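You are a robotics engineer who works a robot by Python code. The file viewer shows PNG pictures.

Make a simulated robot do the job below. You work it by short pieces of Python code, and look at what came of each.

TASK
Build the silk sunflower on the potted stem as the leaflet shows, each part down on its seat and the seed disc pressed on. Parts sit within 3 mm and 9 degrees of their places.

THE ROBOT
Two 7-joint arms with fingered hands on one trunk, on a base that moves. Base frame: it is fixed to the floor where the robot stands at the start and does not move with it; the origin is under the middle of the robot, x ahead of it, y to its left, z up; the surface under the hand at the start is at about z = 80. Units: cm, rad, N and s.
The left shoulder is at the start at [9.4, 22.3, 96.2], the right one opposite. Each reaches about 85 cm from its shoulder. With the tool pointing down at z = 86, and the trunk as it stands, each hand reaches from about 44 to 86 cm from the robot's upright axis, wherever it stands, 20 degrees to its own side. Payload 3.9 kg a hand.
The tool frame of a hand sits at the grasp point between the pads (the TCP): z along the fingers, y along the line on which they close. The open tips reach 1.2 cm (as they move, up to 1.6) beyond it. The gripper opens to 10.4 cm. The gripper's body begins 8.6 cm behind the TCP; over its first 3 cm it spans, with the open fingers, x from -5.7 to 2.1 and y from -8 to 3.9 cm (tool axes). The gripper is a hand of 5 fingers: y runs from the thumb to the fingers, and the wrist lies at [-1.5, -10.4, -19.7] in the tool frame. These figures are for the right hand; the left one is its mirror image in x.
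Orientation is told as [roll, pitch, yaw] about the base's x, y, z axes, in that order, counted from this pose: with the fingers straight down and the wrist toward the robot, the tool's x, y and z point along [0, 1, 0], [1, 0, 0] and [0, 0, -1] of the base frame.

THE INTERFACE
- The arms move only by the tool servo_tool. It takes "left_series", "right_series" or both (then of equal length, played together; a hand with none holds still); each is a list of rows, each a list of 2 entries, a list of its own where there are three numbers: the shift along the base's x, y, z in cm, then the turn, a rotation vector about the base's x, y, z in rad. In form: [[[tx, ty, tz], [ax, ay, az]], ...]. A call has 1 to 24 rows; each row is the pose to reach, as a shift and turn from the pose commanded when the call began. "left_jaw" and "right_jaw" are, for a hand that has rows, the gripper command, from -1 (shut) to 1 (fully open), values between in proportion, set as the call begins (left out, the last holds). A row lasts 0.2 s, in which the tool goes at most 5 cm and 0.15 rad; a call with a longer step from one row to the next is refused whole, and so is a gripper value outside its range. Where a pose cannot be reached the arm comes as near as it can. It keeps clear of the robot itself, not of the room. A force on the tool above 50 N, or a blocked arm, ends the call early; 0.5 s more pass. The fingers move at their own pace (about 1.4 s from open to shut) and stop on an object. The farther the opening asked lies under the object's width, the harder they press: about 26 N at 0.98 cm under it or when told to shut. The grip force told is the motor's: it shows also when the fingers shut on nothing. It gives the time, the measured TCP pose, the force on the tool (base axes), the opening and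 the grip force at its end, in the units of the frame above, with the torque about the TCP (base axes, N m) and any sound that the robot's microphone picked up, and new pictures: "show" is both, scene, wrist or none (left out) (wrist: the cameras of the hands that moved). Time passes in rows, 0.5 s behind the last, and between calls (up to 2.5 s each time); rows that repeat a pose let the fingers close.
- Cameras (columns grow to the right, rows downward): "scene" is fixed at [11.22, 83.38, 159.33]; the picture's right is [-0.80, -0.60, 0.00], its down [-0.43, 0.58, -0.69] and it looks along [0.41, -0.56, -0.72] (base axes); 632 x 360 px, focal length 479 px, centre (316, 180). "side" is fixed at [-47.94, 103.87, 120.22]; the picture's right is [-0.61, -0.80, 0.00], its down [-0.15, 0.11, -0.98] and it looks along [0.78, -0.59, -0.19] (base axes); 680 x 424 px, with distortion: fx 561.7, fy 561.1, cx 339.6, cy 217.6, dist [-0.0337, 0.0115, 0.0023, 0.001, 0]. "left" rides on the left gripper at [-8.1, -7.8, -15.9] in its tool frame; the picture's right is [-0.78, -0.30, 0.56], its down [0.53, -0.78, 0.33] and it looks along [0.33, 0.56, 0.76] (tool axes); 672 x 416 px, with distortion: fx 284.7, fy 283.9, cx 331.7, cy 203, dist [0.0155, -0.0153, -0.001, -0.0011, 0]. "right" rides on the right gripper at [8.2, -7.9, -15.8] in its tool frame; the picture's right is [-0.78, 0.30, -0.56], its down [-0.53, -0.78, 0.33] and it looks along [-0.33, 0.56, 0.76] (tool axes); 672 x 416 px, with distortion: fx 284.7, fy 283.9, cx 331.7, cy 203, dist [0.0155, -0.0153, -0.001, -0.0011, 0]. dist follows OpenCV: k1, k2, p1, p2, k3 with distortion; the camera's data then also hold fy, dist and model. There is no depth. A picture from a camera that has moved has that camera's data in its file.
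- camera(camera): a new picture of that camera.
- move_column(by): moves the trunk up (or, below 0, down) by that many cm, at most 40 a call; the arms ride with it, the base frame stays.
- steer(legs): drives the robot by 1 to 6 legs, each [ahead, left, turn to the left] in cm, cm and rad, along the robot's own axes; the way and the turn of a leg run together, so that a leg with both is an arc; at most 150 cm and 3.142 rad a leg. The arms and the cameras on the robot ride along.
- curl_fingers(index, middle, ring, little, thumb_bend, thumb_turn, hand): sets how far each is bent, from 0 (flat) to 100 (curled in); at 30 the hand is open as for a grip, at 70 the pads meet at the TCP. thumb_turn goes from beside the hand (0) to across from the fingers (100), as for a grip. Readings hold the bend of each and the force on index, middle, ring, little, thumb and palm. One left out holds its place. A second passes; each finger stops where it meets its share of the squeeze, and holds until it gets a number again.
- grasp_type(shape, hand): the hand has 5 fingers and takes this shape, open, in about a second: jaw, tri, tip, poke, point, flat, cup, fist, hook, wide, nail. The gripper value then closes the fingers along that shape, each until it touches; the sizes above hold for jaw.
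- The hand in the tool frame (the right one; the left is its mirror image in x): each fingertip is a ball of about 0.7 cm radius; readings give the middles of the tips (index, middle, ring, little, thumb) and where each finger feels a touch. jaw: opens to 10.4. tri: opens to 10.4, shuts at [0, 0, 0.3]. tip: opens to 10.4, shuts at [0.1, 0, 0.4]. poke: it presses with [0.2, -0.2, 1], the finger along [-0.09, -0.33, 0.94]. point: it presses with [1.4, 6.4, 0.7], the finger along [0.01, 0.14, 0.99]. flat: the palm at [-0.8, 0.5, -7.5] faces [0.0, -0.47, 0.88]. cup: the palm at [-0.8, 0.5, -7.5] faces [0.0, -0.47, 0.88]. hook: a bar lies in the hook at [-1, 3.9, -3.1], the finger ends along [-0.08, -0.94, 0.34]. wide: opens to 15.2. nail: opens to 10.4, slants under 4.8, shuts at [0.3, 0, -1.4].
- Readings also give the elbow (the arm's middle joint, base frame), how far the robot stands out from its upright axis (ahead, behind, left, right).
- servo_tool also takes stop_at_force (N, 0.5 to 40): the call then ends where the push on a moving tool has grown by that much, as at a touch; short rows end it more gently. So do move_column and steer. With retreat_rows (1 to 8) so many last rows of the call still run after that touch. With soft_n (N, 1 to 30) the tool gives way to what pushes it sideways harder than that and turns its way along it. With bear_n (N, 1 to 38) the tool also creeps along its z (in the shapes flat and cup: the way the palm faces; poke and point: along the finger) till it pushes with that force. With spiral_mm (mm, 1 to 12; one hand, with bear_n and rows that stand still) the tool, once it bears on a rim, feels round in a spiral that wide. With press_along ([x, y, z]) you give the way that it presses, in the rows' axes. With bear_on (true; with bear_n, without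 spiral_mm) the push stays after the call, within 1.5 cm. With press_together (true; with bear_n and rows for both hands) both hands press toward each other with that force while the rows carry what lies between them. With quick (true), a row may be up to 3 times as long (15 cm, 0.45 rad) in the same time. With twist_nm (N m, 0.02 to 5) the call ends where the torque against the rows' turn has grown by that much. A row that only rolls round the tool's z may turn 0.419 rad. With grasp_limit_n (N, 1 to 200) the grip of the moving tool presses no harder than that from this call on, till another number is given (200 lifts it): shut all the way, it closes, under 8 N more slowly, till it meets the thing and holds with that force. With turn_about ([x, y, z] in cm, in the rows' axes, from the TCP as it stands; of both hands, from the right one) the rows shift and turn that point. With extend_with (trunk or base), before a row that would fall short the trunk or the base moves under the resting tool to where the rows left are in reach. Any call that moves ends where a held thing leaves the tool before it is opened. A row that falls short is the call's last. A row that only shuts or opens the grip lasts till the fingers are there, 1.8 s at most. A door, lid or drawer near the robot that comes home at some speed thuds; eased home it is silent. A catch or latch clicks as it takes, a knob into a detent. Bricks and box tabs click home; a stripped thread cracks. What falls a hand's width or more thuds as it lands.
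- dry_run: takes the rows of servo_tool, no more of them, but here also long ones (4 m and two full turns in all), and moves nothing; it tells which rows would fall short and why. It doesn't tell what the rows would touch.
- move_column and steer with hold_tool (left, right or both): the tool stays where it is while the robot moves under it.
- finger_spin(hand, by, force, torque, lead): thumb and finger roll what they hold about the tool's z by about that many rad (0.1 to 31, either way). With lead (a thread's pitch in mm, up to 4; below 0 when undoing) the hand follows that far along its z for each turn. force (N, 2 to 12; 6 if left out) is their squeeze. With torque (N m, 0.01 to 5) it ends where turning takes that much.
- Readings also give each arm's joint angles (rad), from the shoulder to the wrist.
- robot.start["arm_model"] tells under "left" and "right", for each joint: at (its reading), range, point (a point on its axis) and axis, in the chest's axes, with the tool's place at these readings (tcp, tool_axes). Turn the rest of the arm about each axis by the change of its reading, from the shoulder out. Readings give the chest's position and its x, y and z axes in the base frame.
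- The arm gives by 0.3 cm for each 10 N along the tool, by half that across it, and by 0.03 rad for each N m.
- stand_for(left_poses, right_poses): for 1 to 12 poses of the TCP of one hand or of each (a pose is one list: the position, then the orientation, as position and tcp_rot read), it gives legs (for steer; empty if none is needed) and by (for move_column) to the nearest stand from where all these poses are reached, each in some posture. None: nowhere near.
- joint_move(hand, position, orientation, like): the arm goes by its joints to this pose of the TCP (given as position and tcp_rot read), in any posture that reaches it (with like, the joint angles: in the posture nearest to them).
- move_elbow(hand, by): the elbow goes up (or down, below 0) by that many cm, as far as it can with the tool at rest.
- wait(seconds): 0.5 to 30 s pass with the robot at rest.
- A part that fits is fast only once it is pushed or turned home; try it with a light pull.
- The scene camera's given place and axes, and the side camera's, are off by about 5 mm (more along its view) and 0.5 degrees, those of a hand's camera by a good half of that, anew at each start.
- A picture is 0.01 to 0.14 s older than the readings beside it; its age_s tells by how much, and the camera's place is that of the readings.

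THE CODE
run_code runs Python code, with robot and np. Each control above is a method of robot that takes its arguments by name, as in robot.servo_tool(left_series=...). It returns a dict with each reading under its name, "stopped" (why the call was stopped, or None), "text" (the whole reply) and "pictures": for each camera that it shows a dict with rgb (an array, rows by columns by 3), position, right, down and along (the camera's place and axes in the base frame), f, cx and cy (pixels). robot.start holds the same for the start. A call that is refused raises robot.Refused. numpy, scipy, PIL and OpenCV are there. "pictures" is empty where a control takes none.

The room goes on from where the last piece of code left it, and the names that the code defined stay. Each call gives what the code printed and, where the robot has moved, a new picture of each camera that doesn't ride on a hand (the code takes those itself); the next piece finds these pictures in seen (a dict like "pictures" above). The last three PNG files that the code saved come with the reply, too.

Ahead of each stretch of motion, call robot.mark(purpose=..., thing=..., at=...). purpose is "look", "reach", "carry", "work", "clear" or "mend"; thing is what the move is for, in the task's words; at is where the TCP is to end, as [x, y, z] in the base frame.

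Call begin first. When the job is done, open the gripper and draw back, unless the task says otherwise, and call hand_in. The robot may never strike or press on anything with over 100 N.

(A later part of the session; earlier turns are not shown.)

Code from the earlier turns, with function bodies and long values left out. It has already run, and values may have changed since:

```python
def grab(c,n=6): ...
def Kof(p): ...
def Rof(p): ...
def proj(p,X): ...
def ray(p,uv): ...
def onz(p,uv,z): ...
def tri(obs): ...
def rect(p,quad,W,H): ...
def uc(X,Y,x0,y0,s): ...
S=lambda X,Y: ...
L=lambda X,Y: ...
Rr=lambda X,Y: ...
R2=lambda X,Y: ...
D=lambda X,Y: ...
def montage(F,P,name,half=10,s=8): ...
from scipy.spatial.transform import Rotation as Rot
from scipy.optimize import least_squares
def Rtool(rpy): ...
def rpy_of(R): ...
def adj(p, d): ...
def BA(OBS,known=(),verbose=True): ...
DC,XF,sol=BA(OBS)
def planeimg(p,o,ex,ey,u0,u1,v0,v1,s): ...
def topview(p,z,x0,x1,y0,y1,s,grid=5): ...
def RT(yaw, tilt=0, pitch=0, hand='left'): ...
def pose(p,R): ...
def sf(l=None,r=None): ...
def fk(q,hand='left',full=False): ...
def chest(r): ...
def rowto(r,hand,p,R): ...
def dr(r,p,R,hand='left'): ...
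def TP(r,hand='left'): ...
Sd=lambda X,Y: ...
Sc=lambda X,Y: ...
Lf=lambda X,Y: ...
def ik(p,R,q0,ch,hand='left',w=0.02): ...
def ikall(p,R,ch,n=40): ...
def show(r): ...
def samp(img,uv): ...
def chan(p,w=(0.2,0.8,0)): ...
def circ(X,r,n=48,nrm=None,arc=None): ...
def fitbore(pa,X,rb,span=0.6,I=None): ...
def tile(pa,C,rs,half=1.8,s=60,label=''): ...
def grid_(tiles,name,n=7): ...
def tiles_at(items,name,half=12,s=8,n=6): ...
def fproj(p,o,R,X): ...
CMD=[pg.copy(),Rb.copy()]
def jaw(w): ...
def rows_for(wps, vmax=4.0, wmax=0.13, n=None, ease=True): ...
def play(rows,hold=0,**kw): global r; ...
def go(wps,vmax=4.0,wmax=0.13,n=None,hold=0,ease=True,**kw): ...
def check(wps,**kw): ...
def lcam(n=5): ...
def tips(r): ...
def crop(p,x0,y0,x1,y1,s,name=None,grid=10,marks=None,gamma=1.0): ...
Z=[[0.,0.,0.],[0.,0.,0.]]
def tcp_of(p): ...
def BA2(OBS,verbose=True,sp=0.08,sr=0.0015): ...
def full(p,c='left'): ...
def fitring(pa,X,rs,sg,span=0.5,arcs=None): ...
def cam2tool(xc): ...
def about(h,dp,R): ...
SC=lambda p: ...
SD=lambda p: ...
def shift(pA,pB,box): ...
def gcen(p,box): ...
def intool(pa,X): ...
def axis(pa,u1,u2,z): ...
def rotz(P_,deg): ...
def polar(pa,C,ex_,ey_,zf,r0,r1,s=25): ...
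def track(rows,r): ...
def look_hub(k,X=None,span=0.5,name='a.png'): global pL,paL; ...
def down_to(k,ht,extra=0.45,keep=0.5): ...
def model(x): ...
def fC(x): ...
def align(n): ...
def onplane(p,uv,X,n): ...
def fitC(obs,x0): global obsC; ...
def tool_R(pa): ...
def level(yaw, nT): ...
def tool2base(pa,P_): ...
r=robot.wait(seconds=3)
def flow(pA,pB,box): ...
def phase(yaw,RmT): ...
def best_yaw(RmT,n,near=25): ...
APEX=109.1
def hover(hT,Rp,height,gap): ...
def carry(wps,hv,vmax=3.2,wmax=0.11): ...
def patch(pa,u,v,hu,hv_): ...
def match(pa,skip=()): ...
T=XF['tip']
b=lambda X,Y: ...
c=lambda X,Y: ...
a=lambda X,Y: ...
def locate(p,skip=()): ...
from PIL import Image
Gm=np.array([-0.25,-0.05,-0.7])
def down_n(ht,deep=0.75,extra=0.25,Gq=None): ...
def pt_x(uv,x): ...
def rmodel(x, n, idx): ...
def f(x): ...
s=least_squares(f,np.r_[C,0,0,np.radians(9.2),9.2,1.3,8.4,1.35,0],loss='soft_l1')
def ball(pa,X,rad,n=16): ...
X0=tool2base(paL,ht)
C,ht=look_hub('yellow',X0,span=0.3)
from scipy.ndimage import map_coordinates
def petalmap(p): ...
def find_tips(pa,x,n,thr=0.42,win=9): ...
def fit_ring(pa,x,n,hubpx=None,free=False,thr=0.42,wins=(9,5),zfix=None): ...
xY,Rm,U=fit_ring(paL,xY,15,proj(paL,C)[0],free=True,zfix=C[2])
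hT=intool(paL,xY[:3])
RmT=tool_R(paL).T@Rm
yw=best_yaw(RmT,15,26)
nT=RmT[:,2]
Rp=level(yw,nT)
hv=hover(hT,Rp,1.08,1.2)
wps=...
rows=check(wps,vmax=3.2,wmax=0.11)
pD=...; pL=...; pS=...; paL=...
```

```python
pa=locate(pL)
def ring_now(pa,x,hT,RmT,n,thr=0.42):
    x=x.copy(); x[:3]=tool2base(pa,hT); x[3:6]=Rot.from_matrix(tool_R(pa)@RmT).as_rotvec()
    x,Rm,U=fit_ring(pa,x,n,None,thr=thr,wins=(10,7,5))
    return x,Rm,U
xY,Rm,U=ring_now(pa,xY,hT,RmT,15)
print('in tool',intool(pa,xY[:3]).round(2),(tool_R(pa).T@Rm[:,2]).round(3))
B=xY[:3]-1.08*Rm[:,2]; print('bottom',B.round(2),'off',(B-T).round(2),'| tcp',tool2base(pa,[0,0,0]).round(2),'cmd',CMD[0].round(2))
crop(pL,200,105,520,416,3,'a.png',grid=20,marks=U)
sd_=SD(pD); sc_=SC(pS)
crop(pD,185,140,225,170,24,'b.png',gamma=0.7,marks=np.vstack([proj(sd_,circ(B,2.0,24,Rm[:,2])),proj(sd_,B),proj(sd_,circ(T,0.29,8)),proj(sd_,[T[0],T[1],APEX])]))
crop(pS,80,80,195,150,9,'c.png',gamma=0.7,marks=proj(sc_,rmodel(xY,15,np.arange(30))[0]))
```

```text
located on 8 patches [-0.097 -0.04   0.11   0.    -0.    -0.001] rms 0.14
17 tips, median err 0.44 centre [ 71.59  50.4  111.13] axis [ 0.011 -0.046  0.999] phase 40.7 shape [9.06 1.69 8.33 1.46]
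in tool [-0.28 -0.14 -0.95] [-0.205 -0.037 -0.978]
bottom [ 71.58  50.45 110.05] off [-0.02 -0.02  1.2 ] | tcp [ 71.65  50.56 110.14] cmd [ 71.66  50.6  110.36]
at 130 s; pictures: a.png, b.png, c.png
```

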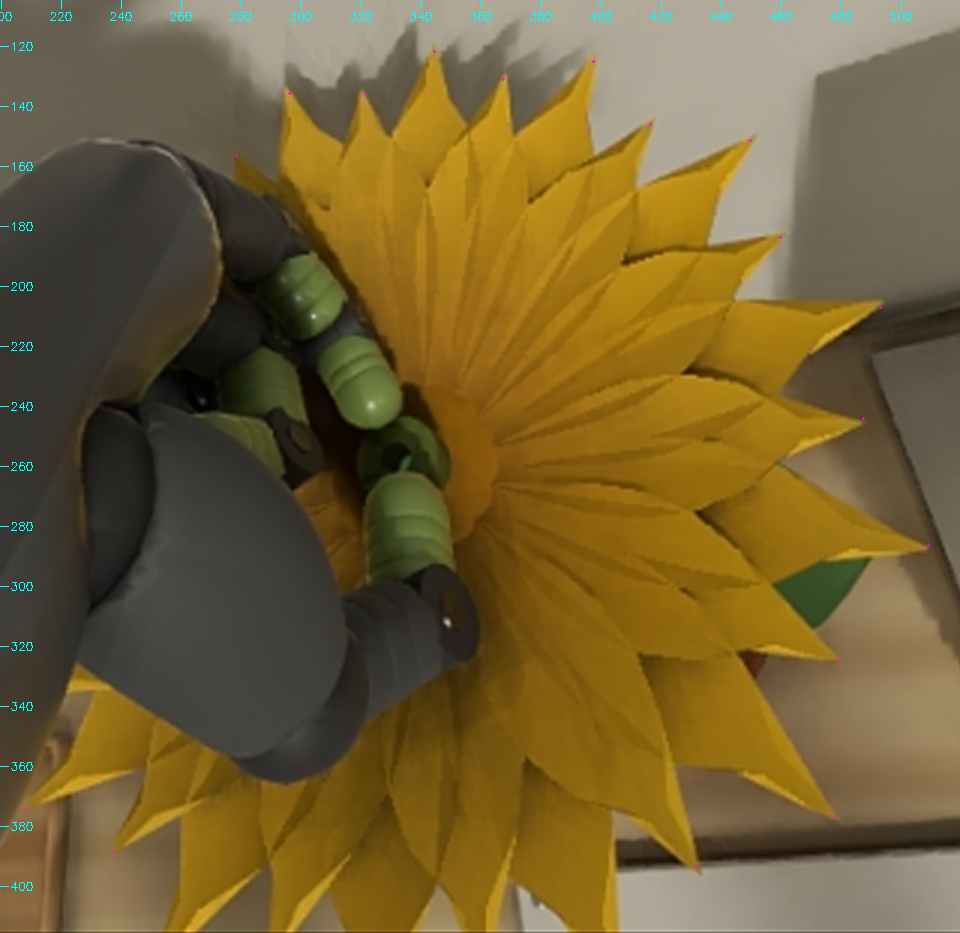

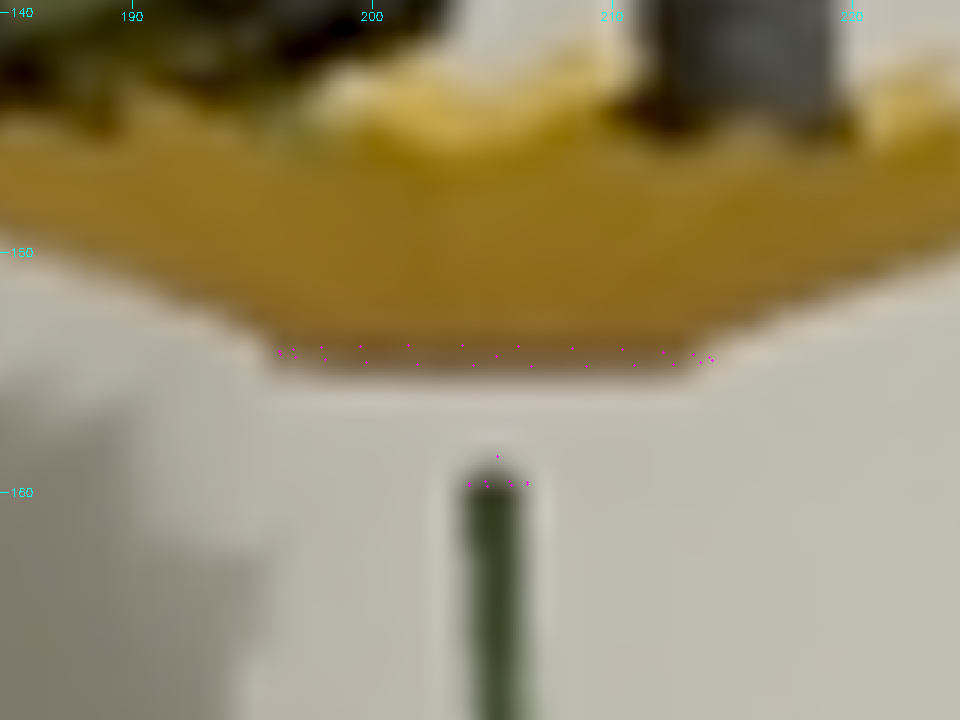

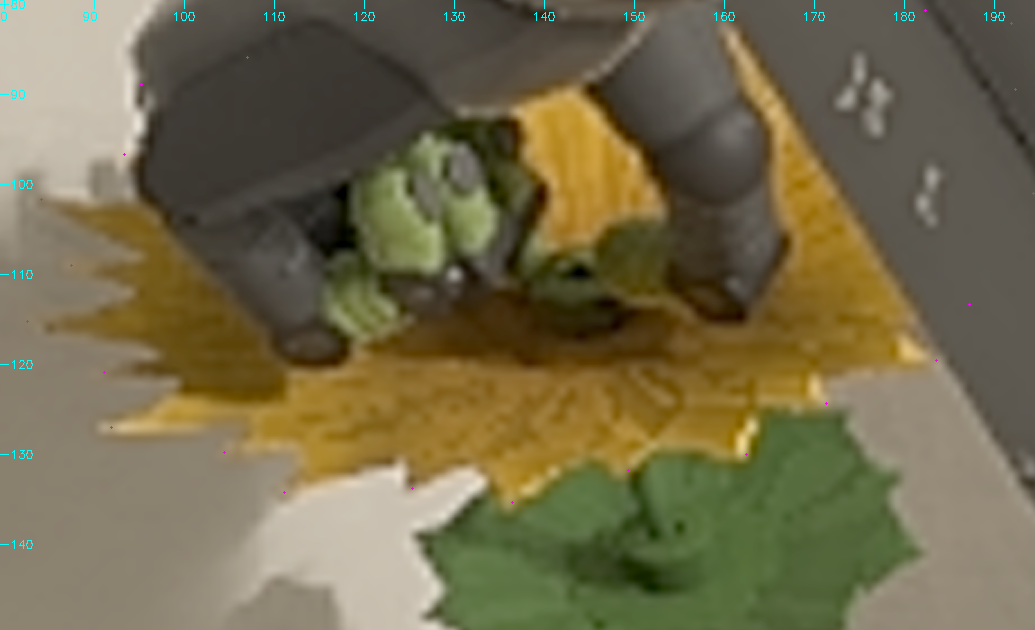

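```python
def thread(pa,x,Rm,seat,H=1.08,corr=None,F=2.2,over=0.35):
    B=x[:3]-H*Rm[:,2]; hB=intool(pa,B)
    d=(T-B)*[1,1,0] if corr is None else np.array(corr,float)
    gap=B[2]-APEX; tot=B[2]-seat
    zs=[gap*0.45,gap-0.15,gap+0.1,gap+0.35,gap+0.7,gap+1.15]
    z=zs[-1]
    while z+0.55<tot-0.3: z+=0.5; zs.append(z)
    zs=[z for z in zs if z<tot-0.3]+[tot-0.15,tot+0.1,tot+over]
    rv=Rot.from_matrix(align(Rm[:,2]).T).as_rotvec(); rows=[]; Rk=CMD[1].copy()
    for z in zs:
        u=float(np.clip((z-gap-0.35)/1.2,0,1)); Rn=Rot.from_rotvec(rv*u).as_matrix()@Rk
        rows.append([list(map(float,d+[0,0,-z]+Rk@hB-Rn@hB)),list(map(float,rv*u))])
    print('gap',round(gap,2),'total',round(tot,2),len(rows),'rows')
    play(rows,stop_at_force=F)
thread(pa,xY,Rm,104.8)
hT=intool(pa,xY[:3]); RmT=tool_R(pa).T@Rm
pL,paL=lcam(8); pD=grab('side',10)
Image.fromarray(pL['rgb']).resize((1344,832),Image.LANCZOS).save('a.png')
crop(pD,160,130,250,210,10,'b.png',gamma=0.7)
```

```text
gap 0.95 total 5.25 14 rows
stop: stopped in row 14 (left hand): the force on the tool changed by as much as was asked; the commanded pose now lies on the row's line, as far along as the tool got | t 133.0 pos [71.53, 50.66, 105.16] rot [-0.211, 0.038, 0.4] F [-1.0, -0.2, -0.5] T [-0.03, -0.01, -0.03]
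  w 1.29 grip 3.5 ff [2.4, 0.0, 0.0, 0.0, 3.2, 0.1] idx [-0.46, 1.25, -1.39] thumb [-0.31, -1.42, -1.53] q [1.957, 0.757, -1.562, 1.066, 1.381, -1.258, 0.803] elbow [32.41, 59.08, 116.33]
  > left_touch: [[0.02, 0.75, -0.83], -, -, -, [-0.31, -0.92, -0.82]]
  > left joints allow a turn about the tool's z of: [1.047, -1.047]
  > stopped in row 14 (left hand): the force on the tool changed by as much as was asked; the commanded pose now lies on the row's line, as far along as the tool got
at 133 s; pictures: scene, side, a.png, b.png
```

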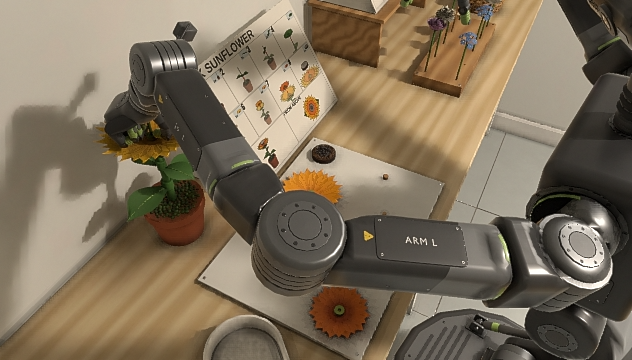

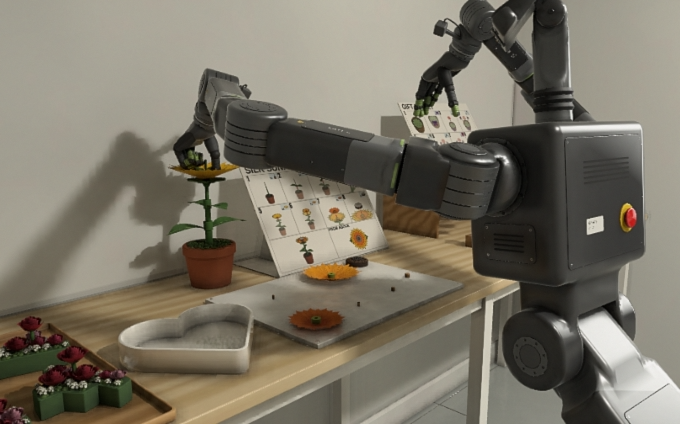

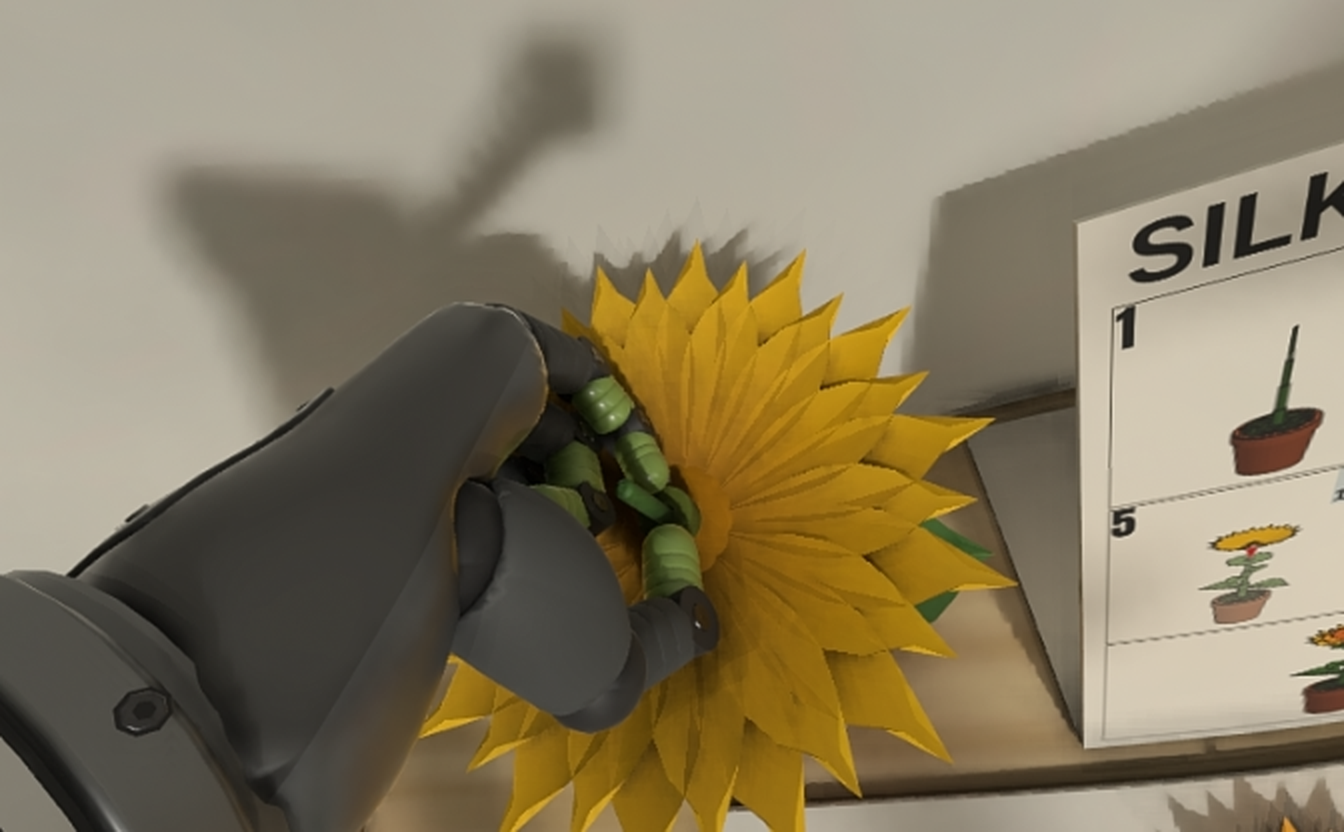

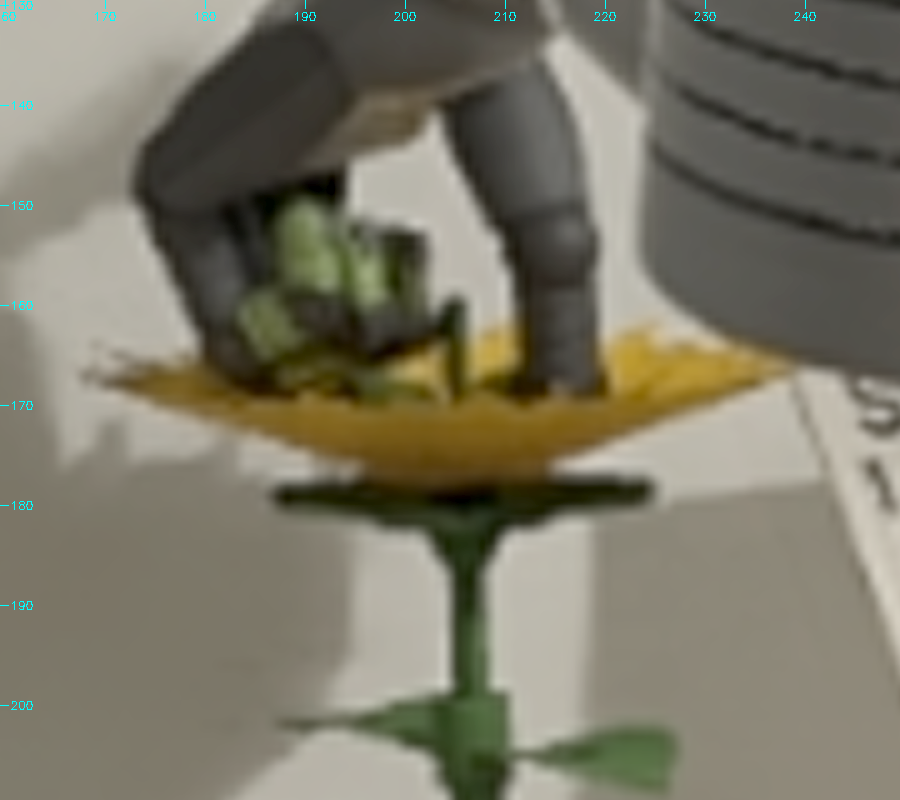

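```python
pa=locate(pL); xY,Rm,U=ring_now(pa,xY,hT,RmT,15)
def release(up,w=2.2):
    play([Z]*2,left_jaw=-1,grasp_limit_n=1)
    zs=[z for z in (0.05,0.15,0.3,0.6,1.2,2.2,3.6,5.2) if z<up-0.5]+[up]
    play([[[0,0,z],[0,0,0]] for z in zs],left_jaw=jaw(w))
robot.mark(purpose='clear',thing='yellow petal ring',at=[71.5,50.6,111.2])
release(6.0)
pL,paL=lcam(8); pD=grab('side',10)
pa=locate(pL); xY,Rm,U=fit_ring(pa,xY,15,wins=(10,7,5))
Image.fromarray(pL['rgb']).resize((1344,832),Image.LANCZOS).save('a.png')
crop(pD,160,130,250,210,10,'b.png',gamma=0.7)
```

```text
located on 5 patches [ 0.058  0.02   0.09   0.001 -0.001  0.001] rms 0.25
17 tips, median err 0.4 centre [ 71.57  50.45 106.02] axis [ 0.009 -0.001  1.   ] phase 39.4 shape [9.06 1.69 8.33 1.46]
stop: None | t 133.9 pos [71.55, 50.64, 105.19] rot [-0.209, 0.036, 0.4] F [-0.2, -1.1, 0.0] T [0.02, -0.04, -0.01]
  w 1.2 grip 1.4 ff [1.2, 0.0, 0.0, 0.0, 1.3, 0.0] idx [-0.32, 1.27, -1.43] thumb [-0.31, -1.42, -1.53] q [1.957, 0.757, -1.562, 1.066, 1.381, -1.258, 0.803] elbow [32.41, 59.08, 116.33]
  > left_touch: [[0.04, 0.77, -0.82], -, -, -, [-0.08, -0.92, -0.79]]
  > left joints allow a turn about the tool's z of: [1.047, -1.047]
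stop: None | t 136.9 pos [71.56, 50.7, 111.4] rot [-0.211, 0.038, 0.399] F [-0.4, 0.6, 0.2] T [-0.01, -0.01, 0.0]
  w 2.25 grip 0.0 ff [0.1, 0.0, 0.1, 0.0, 0.0, 0.0] idx [-0.22, 2.0, -1.33] thumb [-0.28, -1.89, -1.51] q [2.042, 0.682, -1.513, 0.925, 1.398, -1.367, 0.716] elbow [32.97, 57.25, 118.92]
  > left joints allow a turn about the tool's z of: [1.047, -0.873]
located on 9 patches [ 0.078  0.023  0.026  0.001  0.    -0.001] rms 0.28
20 tips, median err 0.35 centre [ 71.6   50.5  105.95] axis [-0.    -0.004  1.   ] phase 40.9 shape [9.06 1.69 8.33 1.46]
at 137 s; pictures: scene, side, a.png, b.png
```

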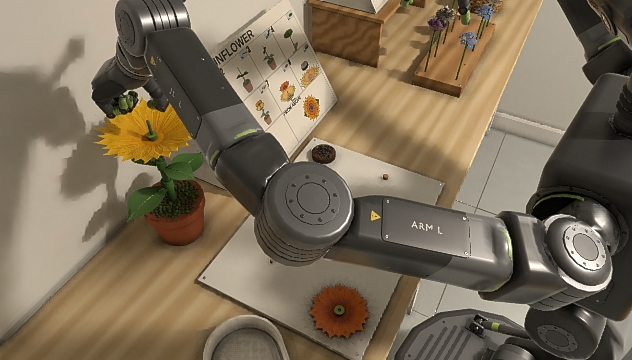

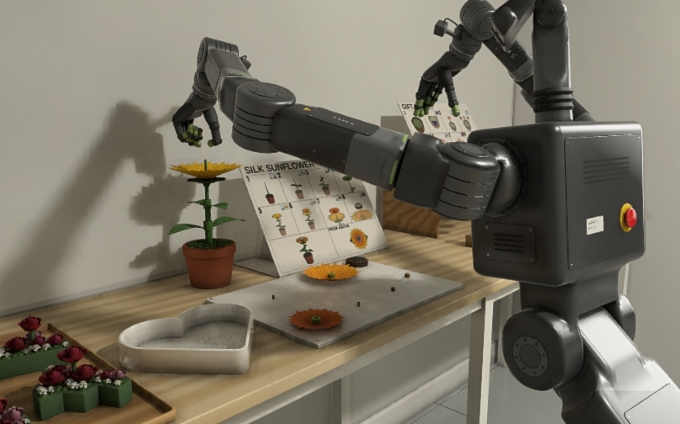

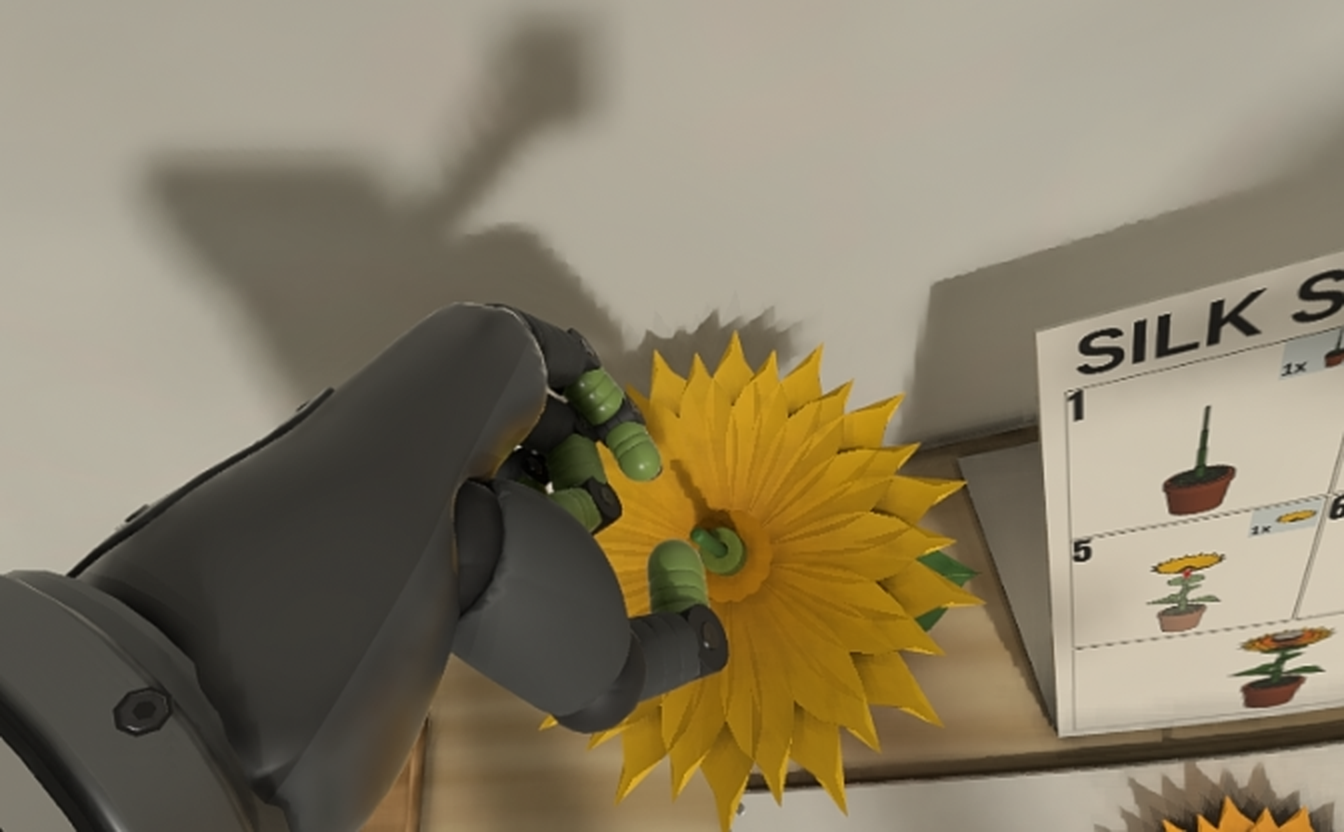

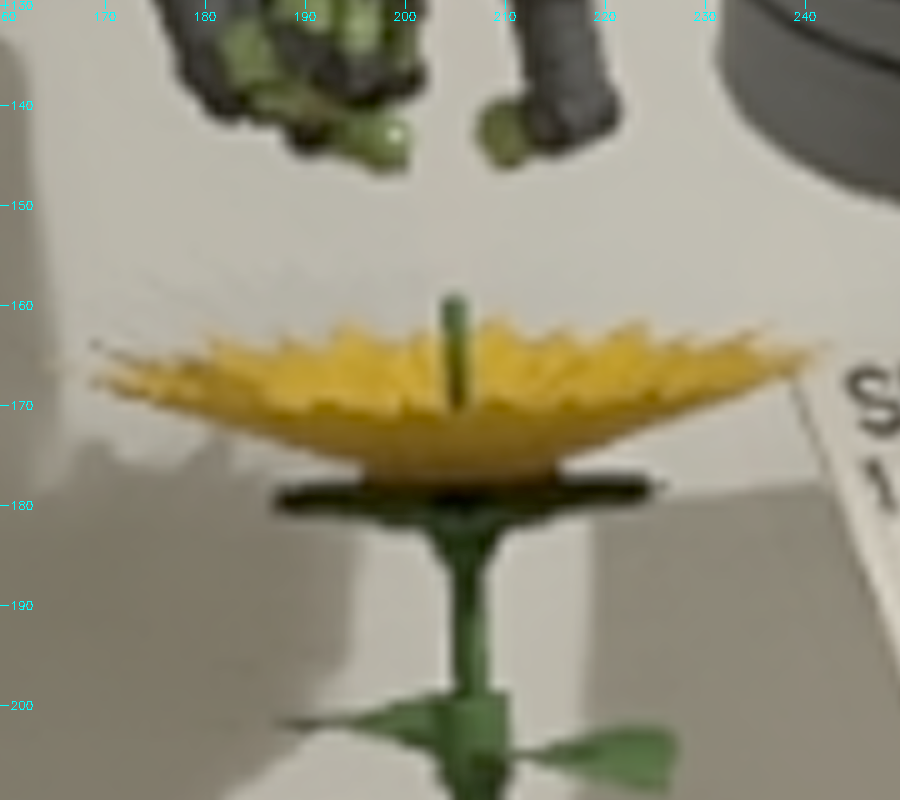

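```python
Ra=RT(-22,7,1.5); ha=XF['amber']+[0,0,1.2]-Ra@Gm
wps=[(np.array([62.5,46.2,111.6]),RT(14,10,2)),(np.array([56,37.5,104]),RT(-3,8,2)),(ha+[0,1.5,9],RT(-18,7,1.5)),(ha+[0,0,2.6],Ra)]
rows=check(wps,vmax=3.8,wmax=0.11)
print(dr(r,ha-[0,0,2],Ra))
robot.mark(purpose='reach',thing='amber petal ring',at=[float(round(v,1)) for v in ha-[0,0,1.6]])
carry(wps,ha,vmax=3.8)
C,ht=look_hub('amber')
Image.fromarray(pL['rgb']).resize((1344,832),Image.LANCZOS).save('c.png')
print(r['left_fingertips'])
```

```text
14 rows: every row is in reach
OK
18 rows
stop: None | t 140.9 pos [55.04, 27.62, 82.51] rot [-0.12, 0.024, -0.384] F [-1.3, -0.1, 0.2] T [0.0, -0.01, 0.0]
  w 2.25 grip 0.0 ff [0.0, 0.0, 0.0, 0.0, 0.1, 0.1] idx [-0.22, 2.0, -1.33] thumb [-0.28, -1.89, -1.51] q [1.587, 0.808, -1.689, 1.887, 1.045, -0.899, 0.922] elbow [31.76, 60.64, 107.23]
  > left joints allow a turn about the tool's z of: [3.316, -2.443]
hub [54.86 27.55 81.94] score 0.76 px [341.6 262.9] tool [-0.14 -0.18  0.4 ] | cam tcp [55.11 27.65 82.32] cmd [55.06 27.68 82.42]
[[-0.22, 2.0, -1.33], [0.86, -0.33, -4.73], [2.54, -0.69, -5.65], [3.59, -0.81, -6.23], [-0.28, -1.89, -1.51]]
at 141 s; pictures: scene, side, a.png, c.png
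```

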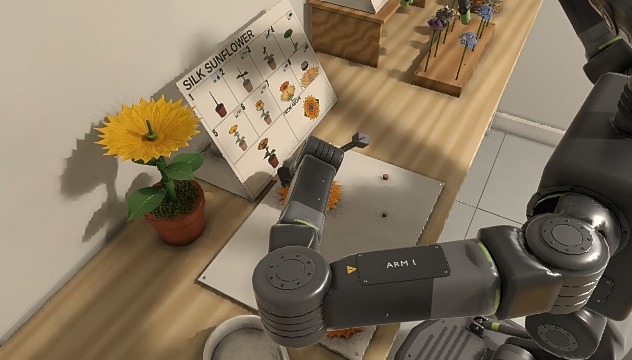

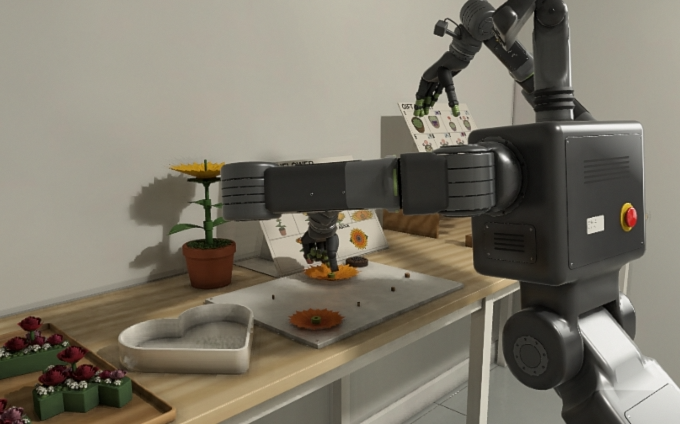

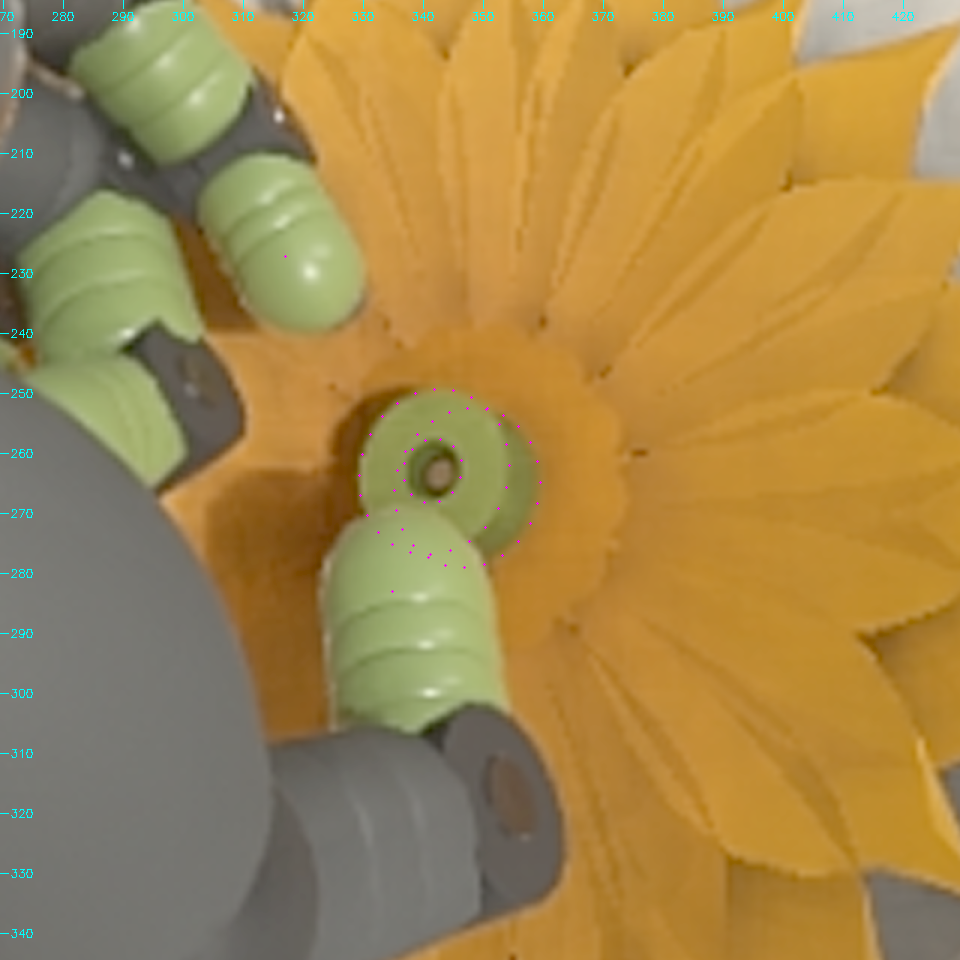

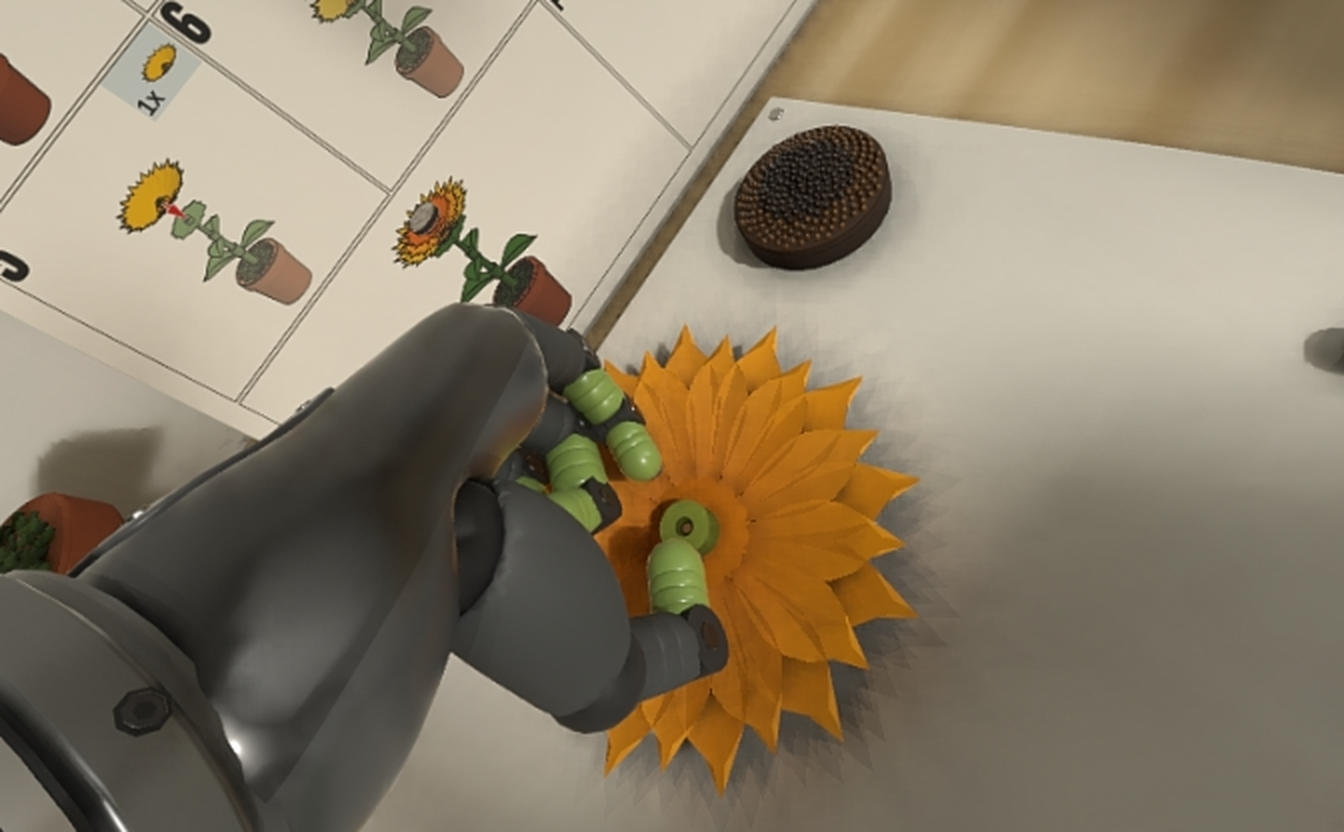

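```python
pDisc=(pL,paL)
xA=np.r_[C,0,0,np.radians(9.2),7.3,0.75,6.7,0.6,0]
xA,Rm,U=fit_ring(paL,xA,13,proj(paL,C)[0],free=True,zfix=C[2],wins=(10,7,5))
def sink(ht,Gq=None):
    Gq=Gm if Gq is None else Gq
    e=CMD[1]@(ht-Gq); d=e*[1,1,0]; Rk=CMD[1].copy(); print('shift',d.round(2),'to hub top',e[2].round(2))
    rows=[[list(map(float,d*u+[0,0,z])),[0,0,0]] for u,z in ((0.7,-0.1),(1,-0.2))]
    play(rows,hold=5,bear_n=3,press_along=[0,0,-1]); CMD[1]=Rk
sink(ht)
C,ht=look_hub('amber')
print(r['left_fingertips'])
```

```text
18 tips, median err 0.17 centre [54.86 27.56 81.94] axis [ 0.006 -0.001  1.   ] phase 9.2 shape [7.25 0.65 6.71 0.56]
shift [-0.16  0.04 -0.  ] to hub top -1.1
stop: None | t 142.6 pos [54.9, 27.63, 81.49] rot [-0.116, 0.027, -0.383] F [-0.1, 0.5, 0.2] T [-0.03, 0.0, 0.01]
  w 2.25 grip 0.2 ff [0.0, 0.1, 0.0, 0.0, 0.1, 0.0] idx [-0.22, 2.0, -1.33] thumb [-0.28, -1.89, -1.51] q [1.564, 0.808, -1.695, 1.885, 1.018, -0.887, 0.932] elbow [31.75, 60.33, 106.91]
  > left joints allow a turn about the tool's z of: [3.316, -2.443]
hub [54.99 27.44 81.94] score 0.76 px [332.4 257.6] tool [-0.13  0.02 -0.55] | cam tcp [54.99 27.51 81.38] cmd [54.9  27.63 81.49]
[[-0.22, 2.0, -1.33], [0.86, -0.33, -4.73], [2.54, -0.69, -5.65], [3.59, -0.81, -6.23], [-0.28, -1.89, -1.51]]
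at 143 s; pictures: scene, side, a.png
```

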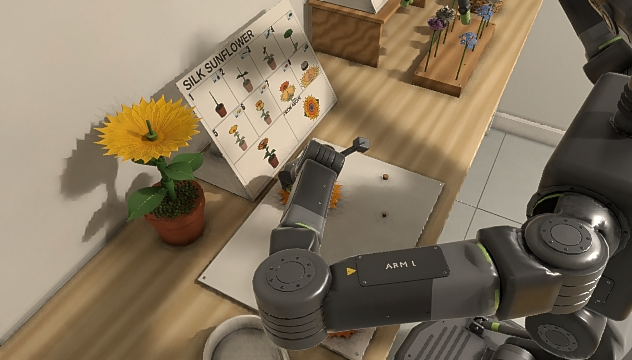

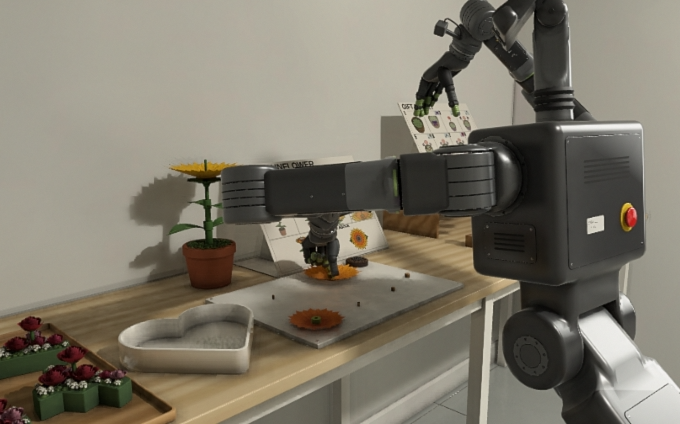

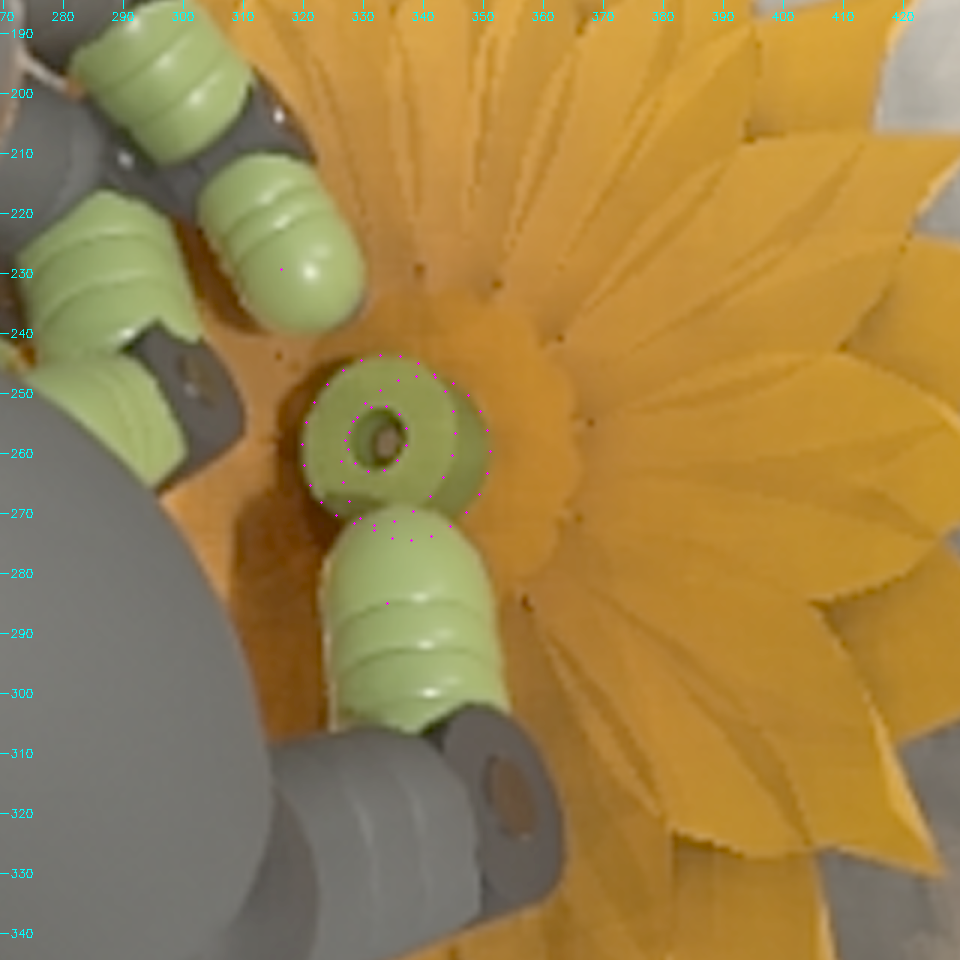

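```python
Rk=CMD[1].copy()
play([[[0,0,z],[0,0,0]] for z in (-0.2,-0.4,-0.45)],hold=2,bear_n=3,press_along=[0,0,-1]); CMD[1]=Rk
C,ht=look_hub('amber',name='b.png')
if ht[2]<-0.95 and r['left_wrist_force'][2]>1.2:
    play([Z]*5,left_jaw=-1,grasp_limit_n=5,bear_n=3,press_along=[0,0,-1]); CMD[1]=Rk
    C,ht=look_hub('amber'); print(r['left_fingertips'])
```

```text
stop: None | t 144.0 pos [54.97, 27.71, 81.02] rot [-0.12, 0.02, -0.386] F [-0.8, -0.6, 4.6] T [-0.01, -0.07, 0.0]
  w 2.26 grip 0.0 ff [3.4, 0.0, 0.1, 0.0, 1.1, 0.0] idx [-0.2, 1.93, -1.37] thumb [-0.2, -1.92, -1.44] q [1.552, 0.806, -1.695, 1.88, 1.002, -0.874, 0.935] elbow [31.51, 60.26, 106.41]
  > left_touch: [[0.08, 3.72, -1.49], -, -, -, [0.21, -4.33, -1.06]]
  > left joints allow a turn about the tool's z of: [3.316, -2.443]
hub [54.85 27.59 81.94] score 0.74 px [329.2 256.6] tool [-0.27 -0.12 -1.19] | cam tcp [54.98 27.67 80.73] cmd [54.97 27.71 81.02]
stop: None | t 145.6 pos [54.98, 27.66, 80.81] rot [-0.121, 0.024, -0.384] F [0.3, 0.0, 2.5] T [-0.01, -0.07, 0.02]
  w 1.27 grip 5.0 ff [6.6, 0.0, 0.0, 0.0, 4.6, 0.0] idx [-0.37, 1.32, -1.42] thumb [-0.24, -1.51, -1.55] q [1.55, 0.806, -1.695, 1.878, 1.002, -0.876, 0.935] elbow [31.6, 60.24, 106.25]
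  > left_touch: [[-0.35, 0.76, -0.96], -, -, -, [-0.01, -0.94, -0.95]]
  > left joints allow a turn about the tool's z of: [3.316, -2.443]
hub [54.87 27.58 81.94] score 0.66 px [329.3 256.9] tool [-0.21 -0.09 -1.09] | cam tcp [54.96 27.63 80.84] cmd [54.98 27.66 80.81]
[[-0.37, 1.32, -1.42], [0.96, -0.41, -5.46], [2.52, -0.67, -6.32], [3.58, -0.73, -6.81], [-0.24, -1.51, -1.55]]
at 146 s; pictures: scene, side, b.png, a.png
```

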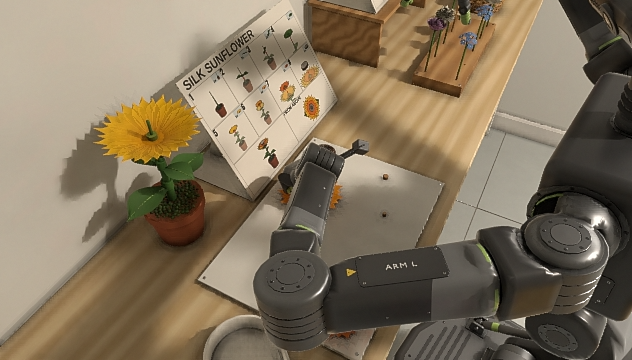

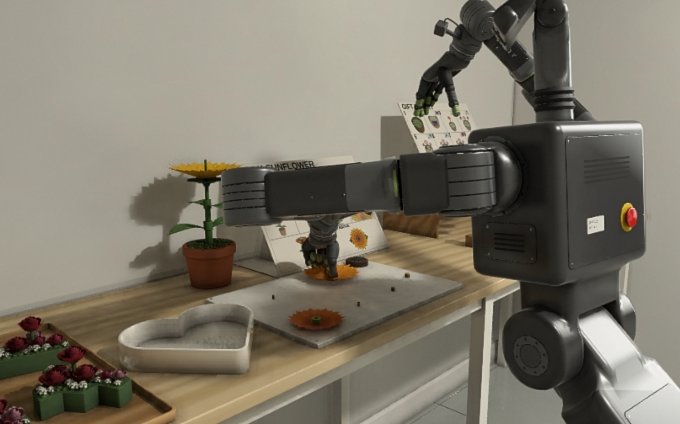

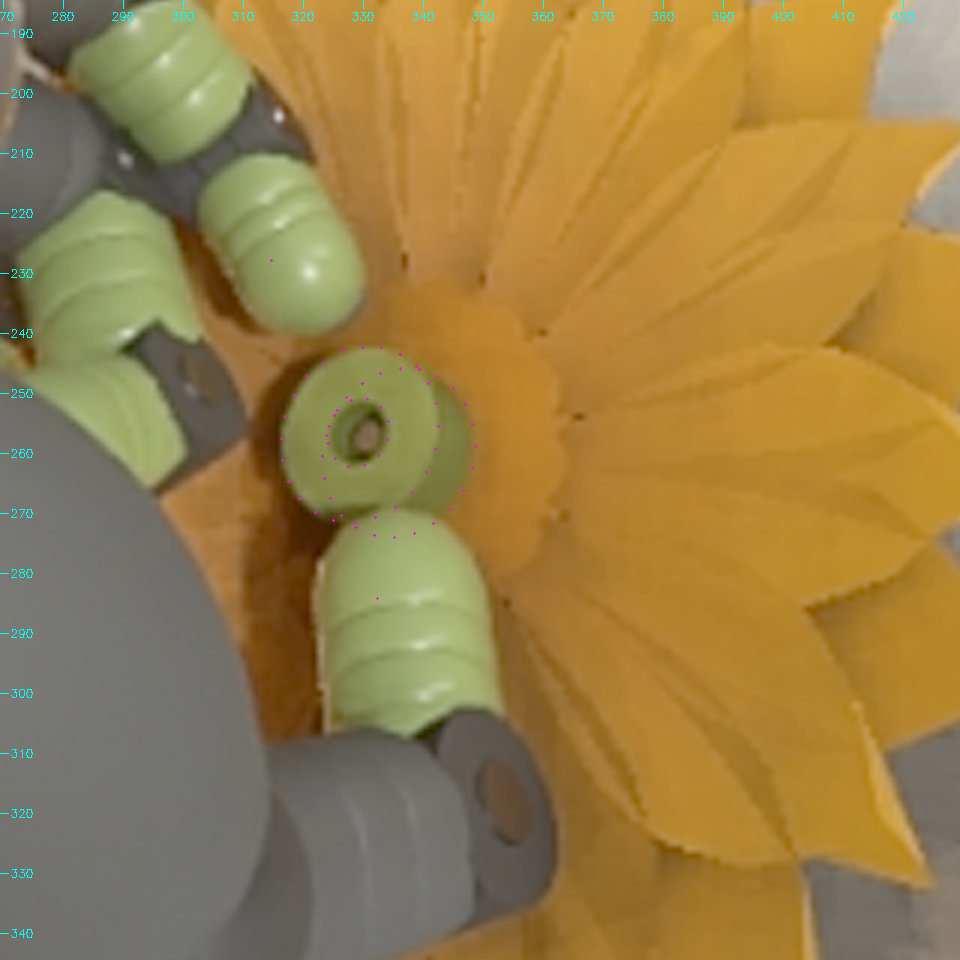

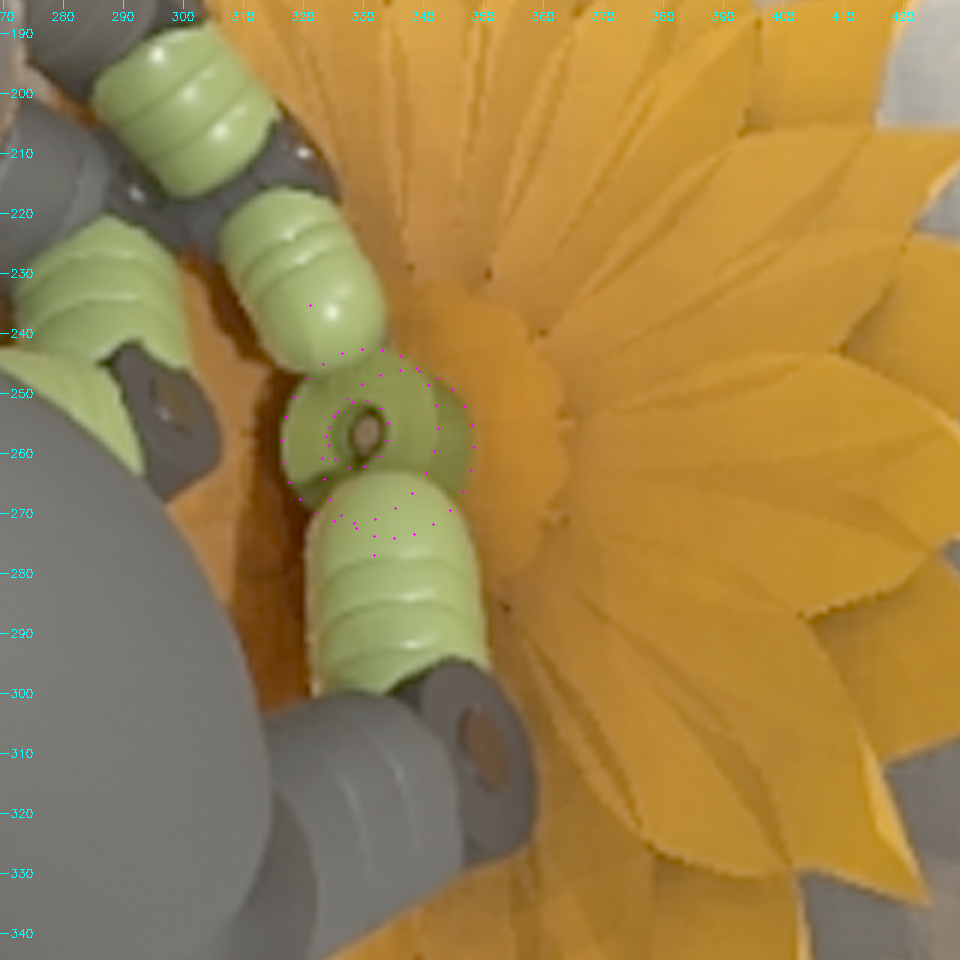

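```python
xA[:3]=C; xA,Rm,U=fit_ring(paL,xA,13,wins=(10,7,5))
hT=intool(paL,xA[:3]); RmT=tool_R(paL).T@Rm; print(hT.round(2),RmT[:,2].round(3))
robot.mark(purpose='carry',thing='amber petal ring',at=[71.6,50.6,106.0])
play([[[0,0,z],[0,0,0]] for z in (0.15,0.4,0.8,1.3,1.9,2.5,3.0)],grasp_limit_n=4)
pL,paL=lcam(); xA,Rm,U=ring_now(paL,xA,hT,RmT,13)
hT=intool(paL,xA[:3]); RmT=tool_R(paL).T@Rm; print(hT.round(2),RmT[:,2].round(3))
crop(pL,230,130,490,416,3,'a.png',grid=20,marks=U)
yw=best_yaw(RmT,13,25); nT=RmT[:,2]; Rp=level(yw,nT); hv=hover(hT,Rp,1.08,1.2); print(yw,hv.round(2))
wps=[(CMD[0]+[-0.5,1.0,6],level(-19,nT)),(np.array([53.8,34,103]),level(-7,nT)),(np.array([57,40,111.3]),level(4,nT)),(np.array([65.5,46.6,113.2]),level(yw-7,nT)),(hv+[0,0,2.6],Rp)]
rows=check(wps,vmax=3.2,wmax=0.11)
```

```text
17 tips, median err 0.23 centre [54.78 27.56 82.06] axis [0.015 0.007 1.   ] phase 7.8 shape [7.25 0.65 6.71 0.56]
[-0.28 -0.17 -1.19] [-0.108 -0.013 -0.994]
stop: None | t 148.2 pos [55.15, 27.89, 83.63] rot [-0.118, 0.026, -0.384] F [0.7, -0.3, 0.5] T [-0.02, 0.0, -0.01]
  w 1.22 grip 3.5 ff [3.3, 0.0, 0.1, 0.0, 2.9, 0.1] idx [-0.3, 1.35, -1.3] thumb [-0.24, -1.51, -1.55] q [1.595, 0.817, -1.665, 1.899, 1.07, -0.923, 0.906] elbow [31.38, 60.61, 107.35]
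  > left_touch: [[0.11, 0.81, -0.83], -, -, -, [0.11, -0.9, -0.8]]
  > left joints allow a turn about the tool's z of: [3.316, -2.443]
17 tips, median err 0.18 centre [54.91 27.52 84.5 ] axis [-0.102 -0.032  0.994] phase 3.6 shape [7.25 0.65 6.71 0.56]
[-0.27 -0.17 -0.87] [-0.187 -0.108 -0.976]
32.15158543697442 [ 71.6   50.6  110.46]
18 rows: every row is in reach
at 148 s; pictures: scene, side, a.png
```

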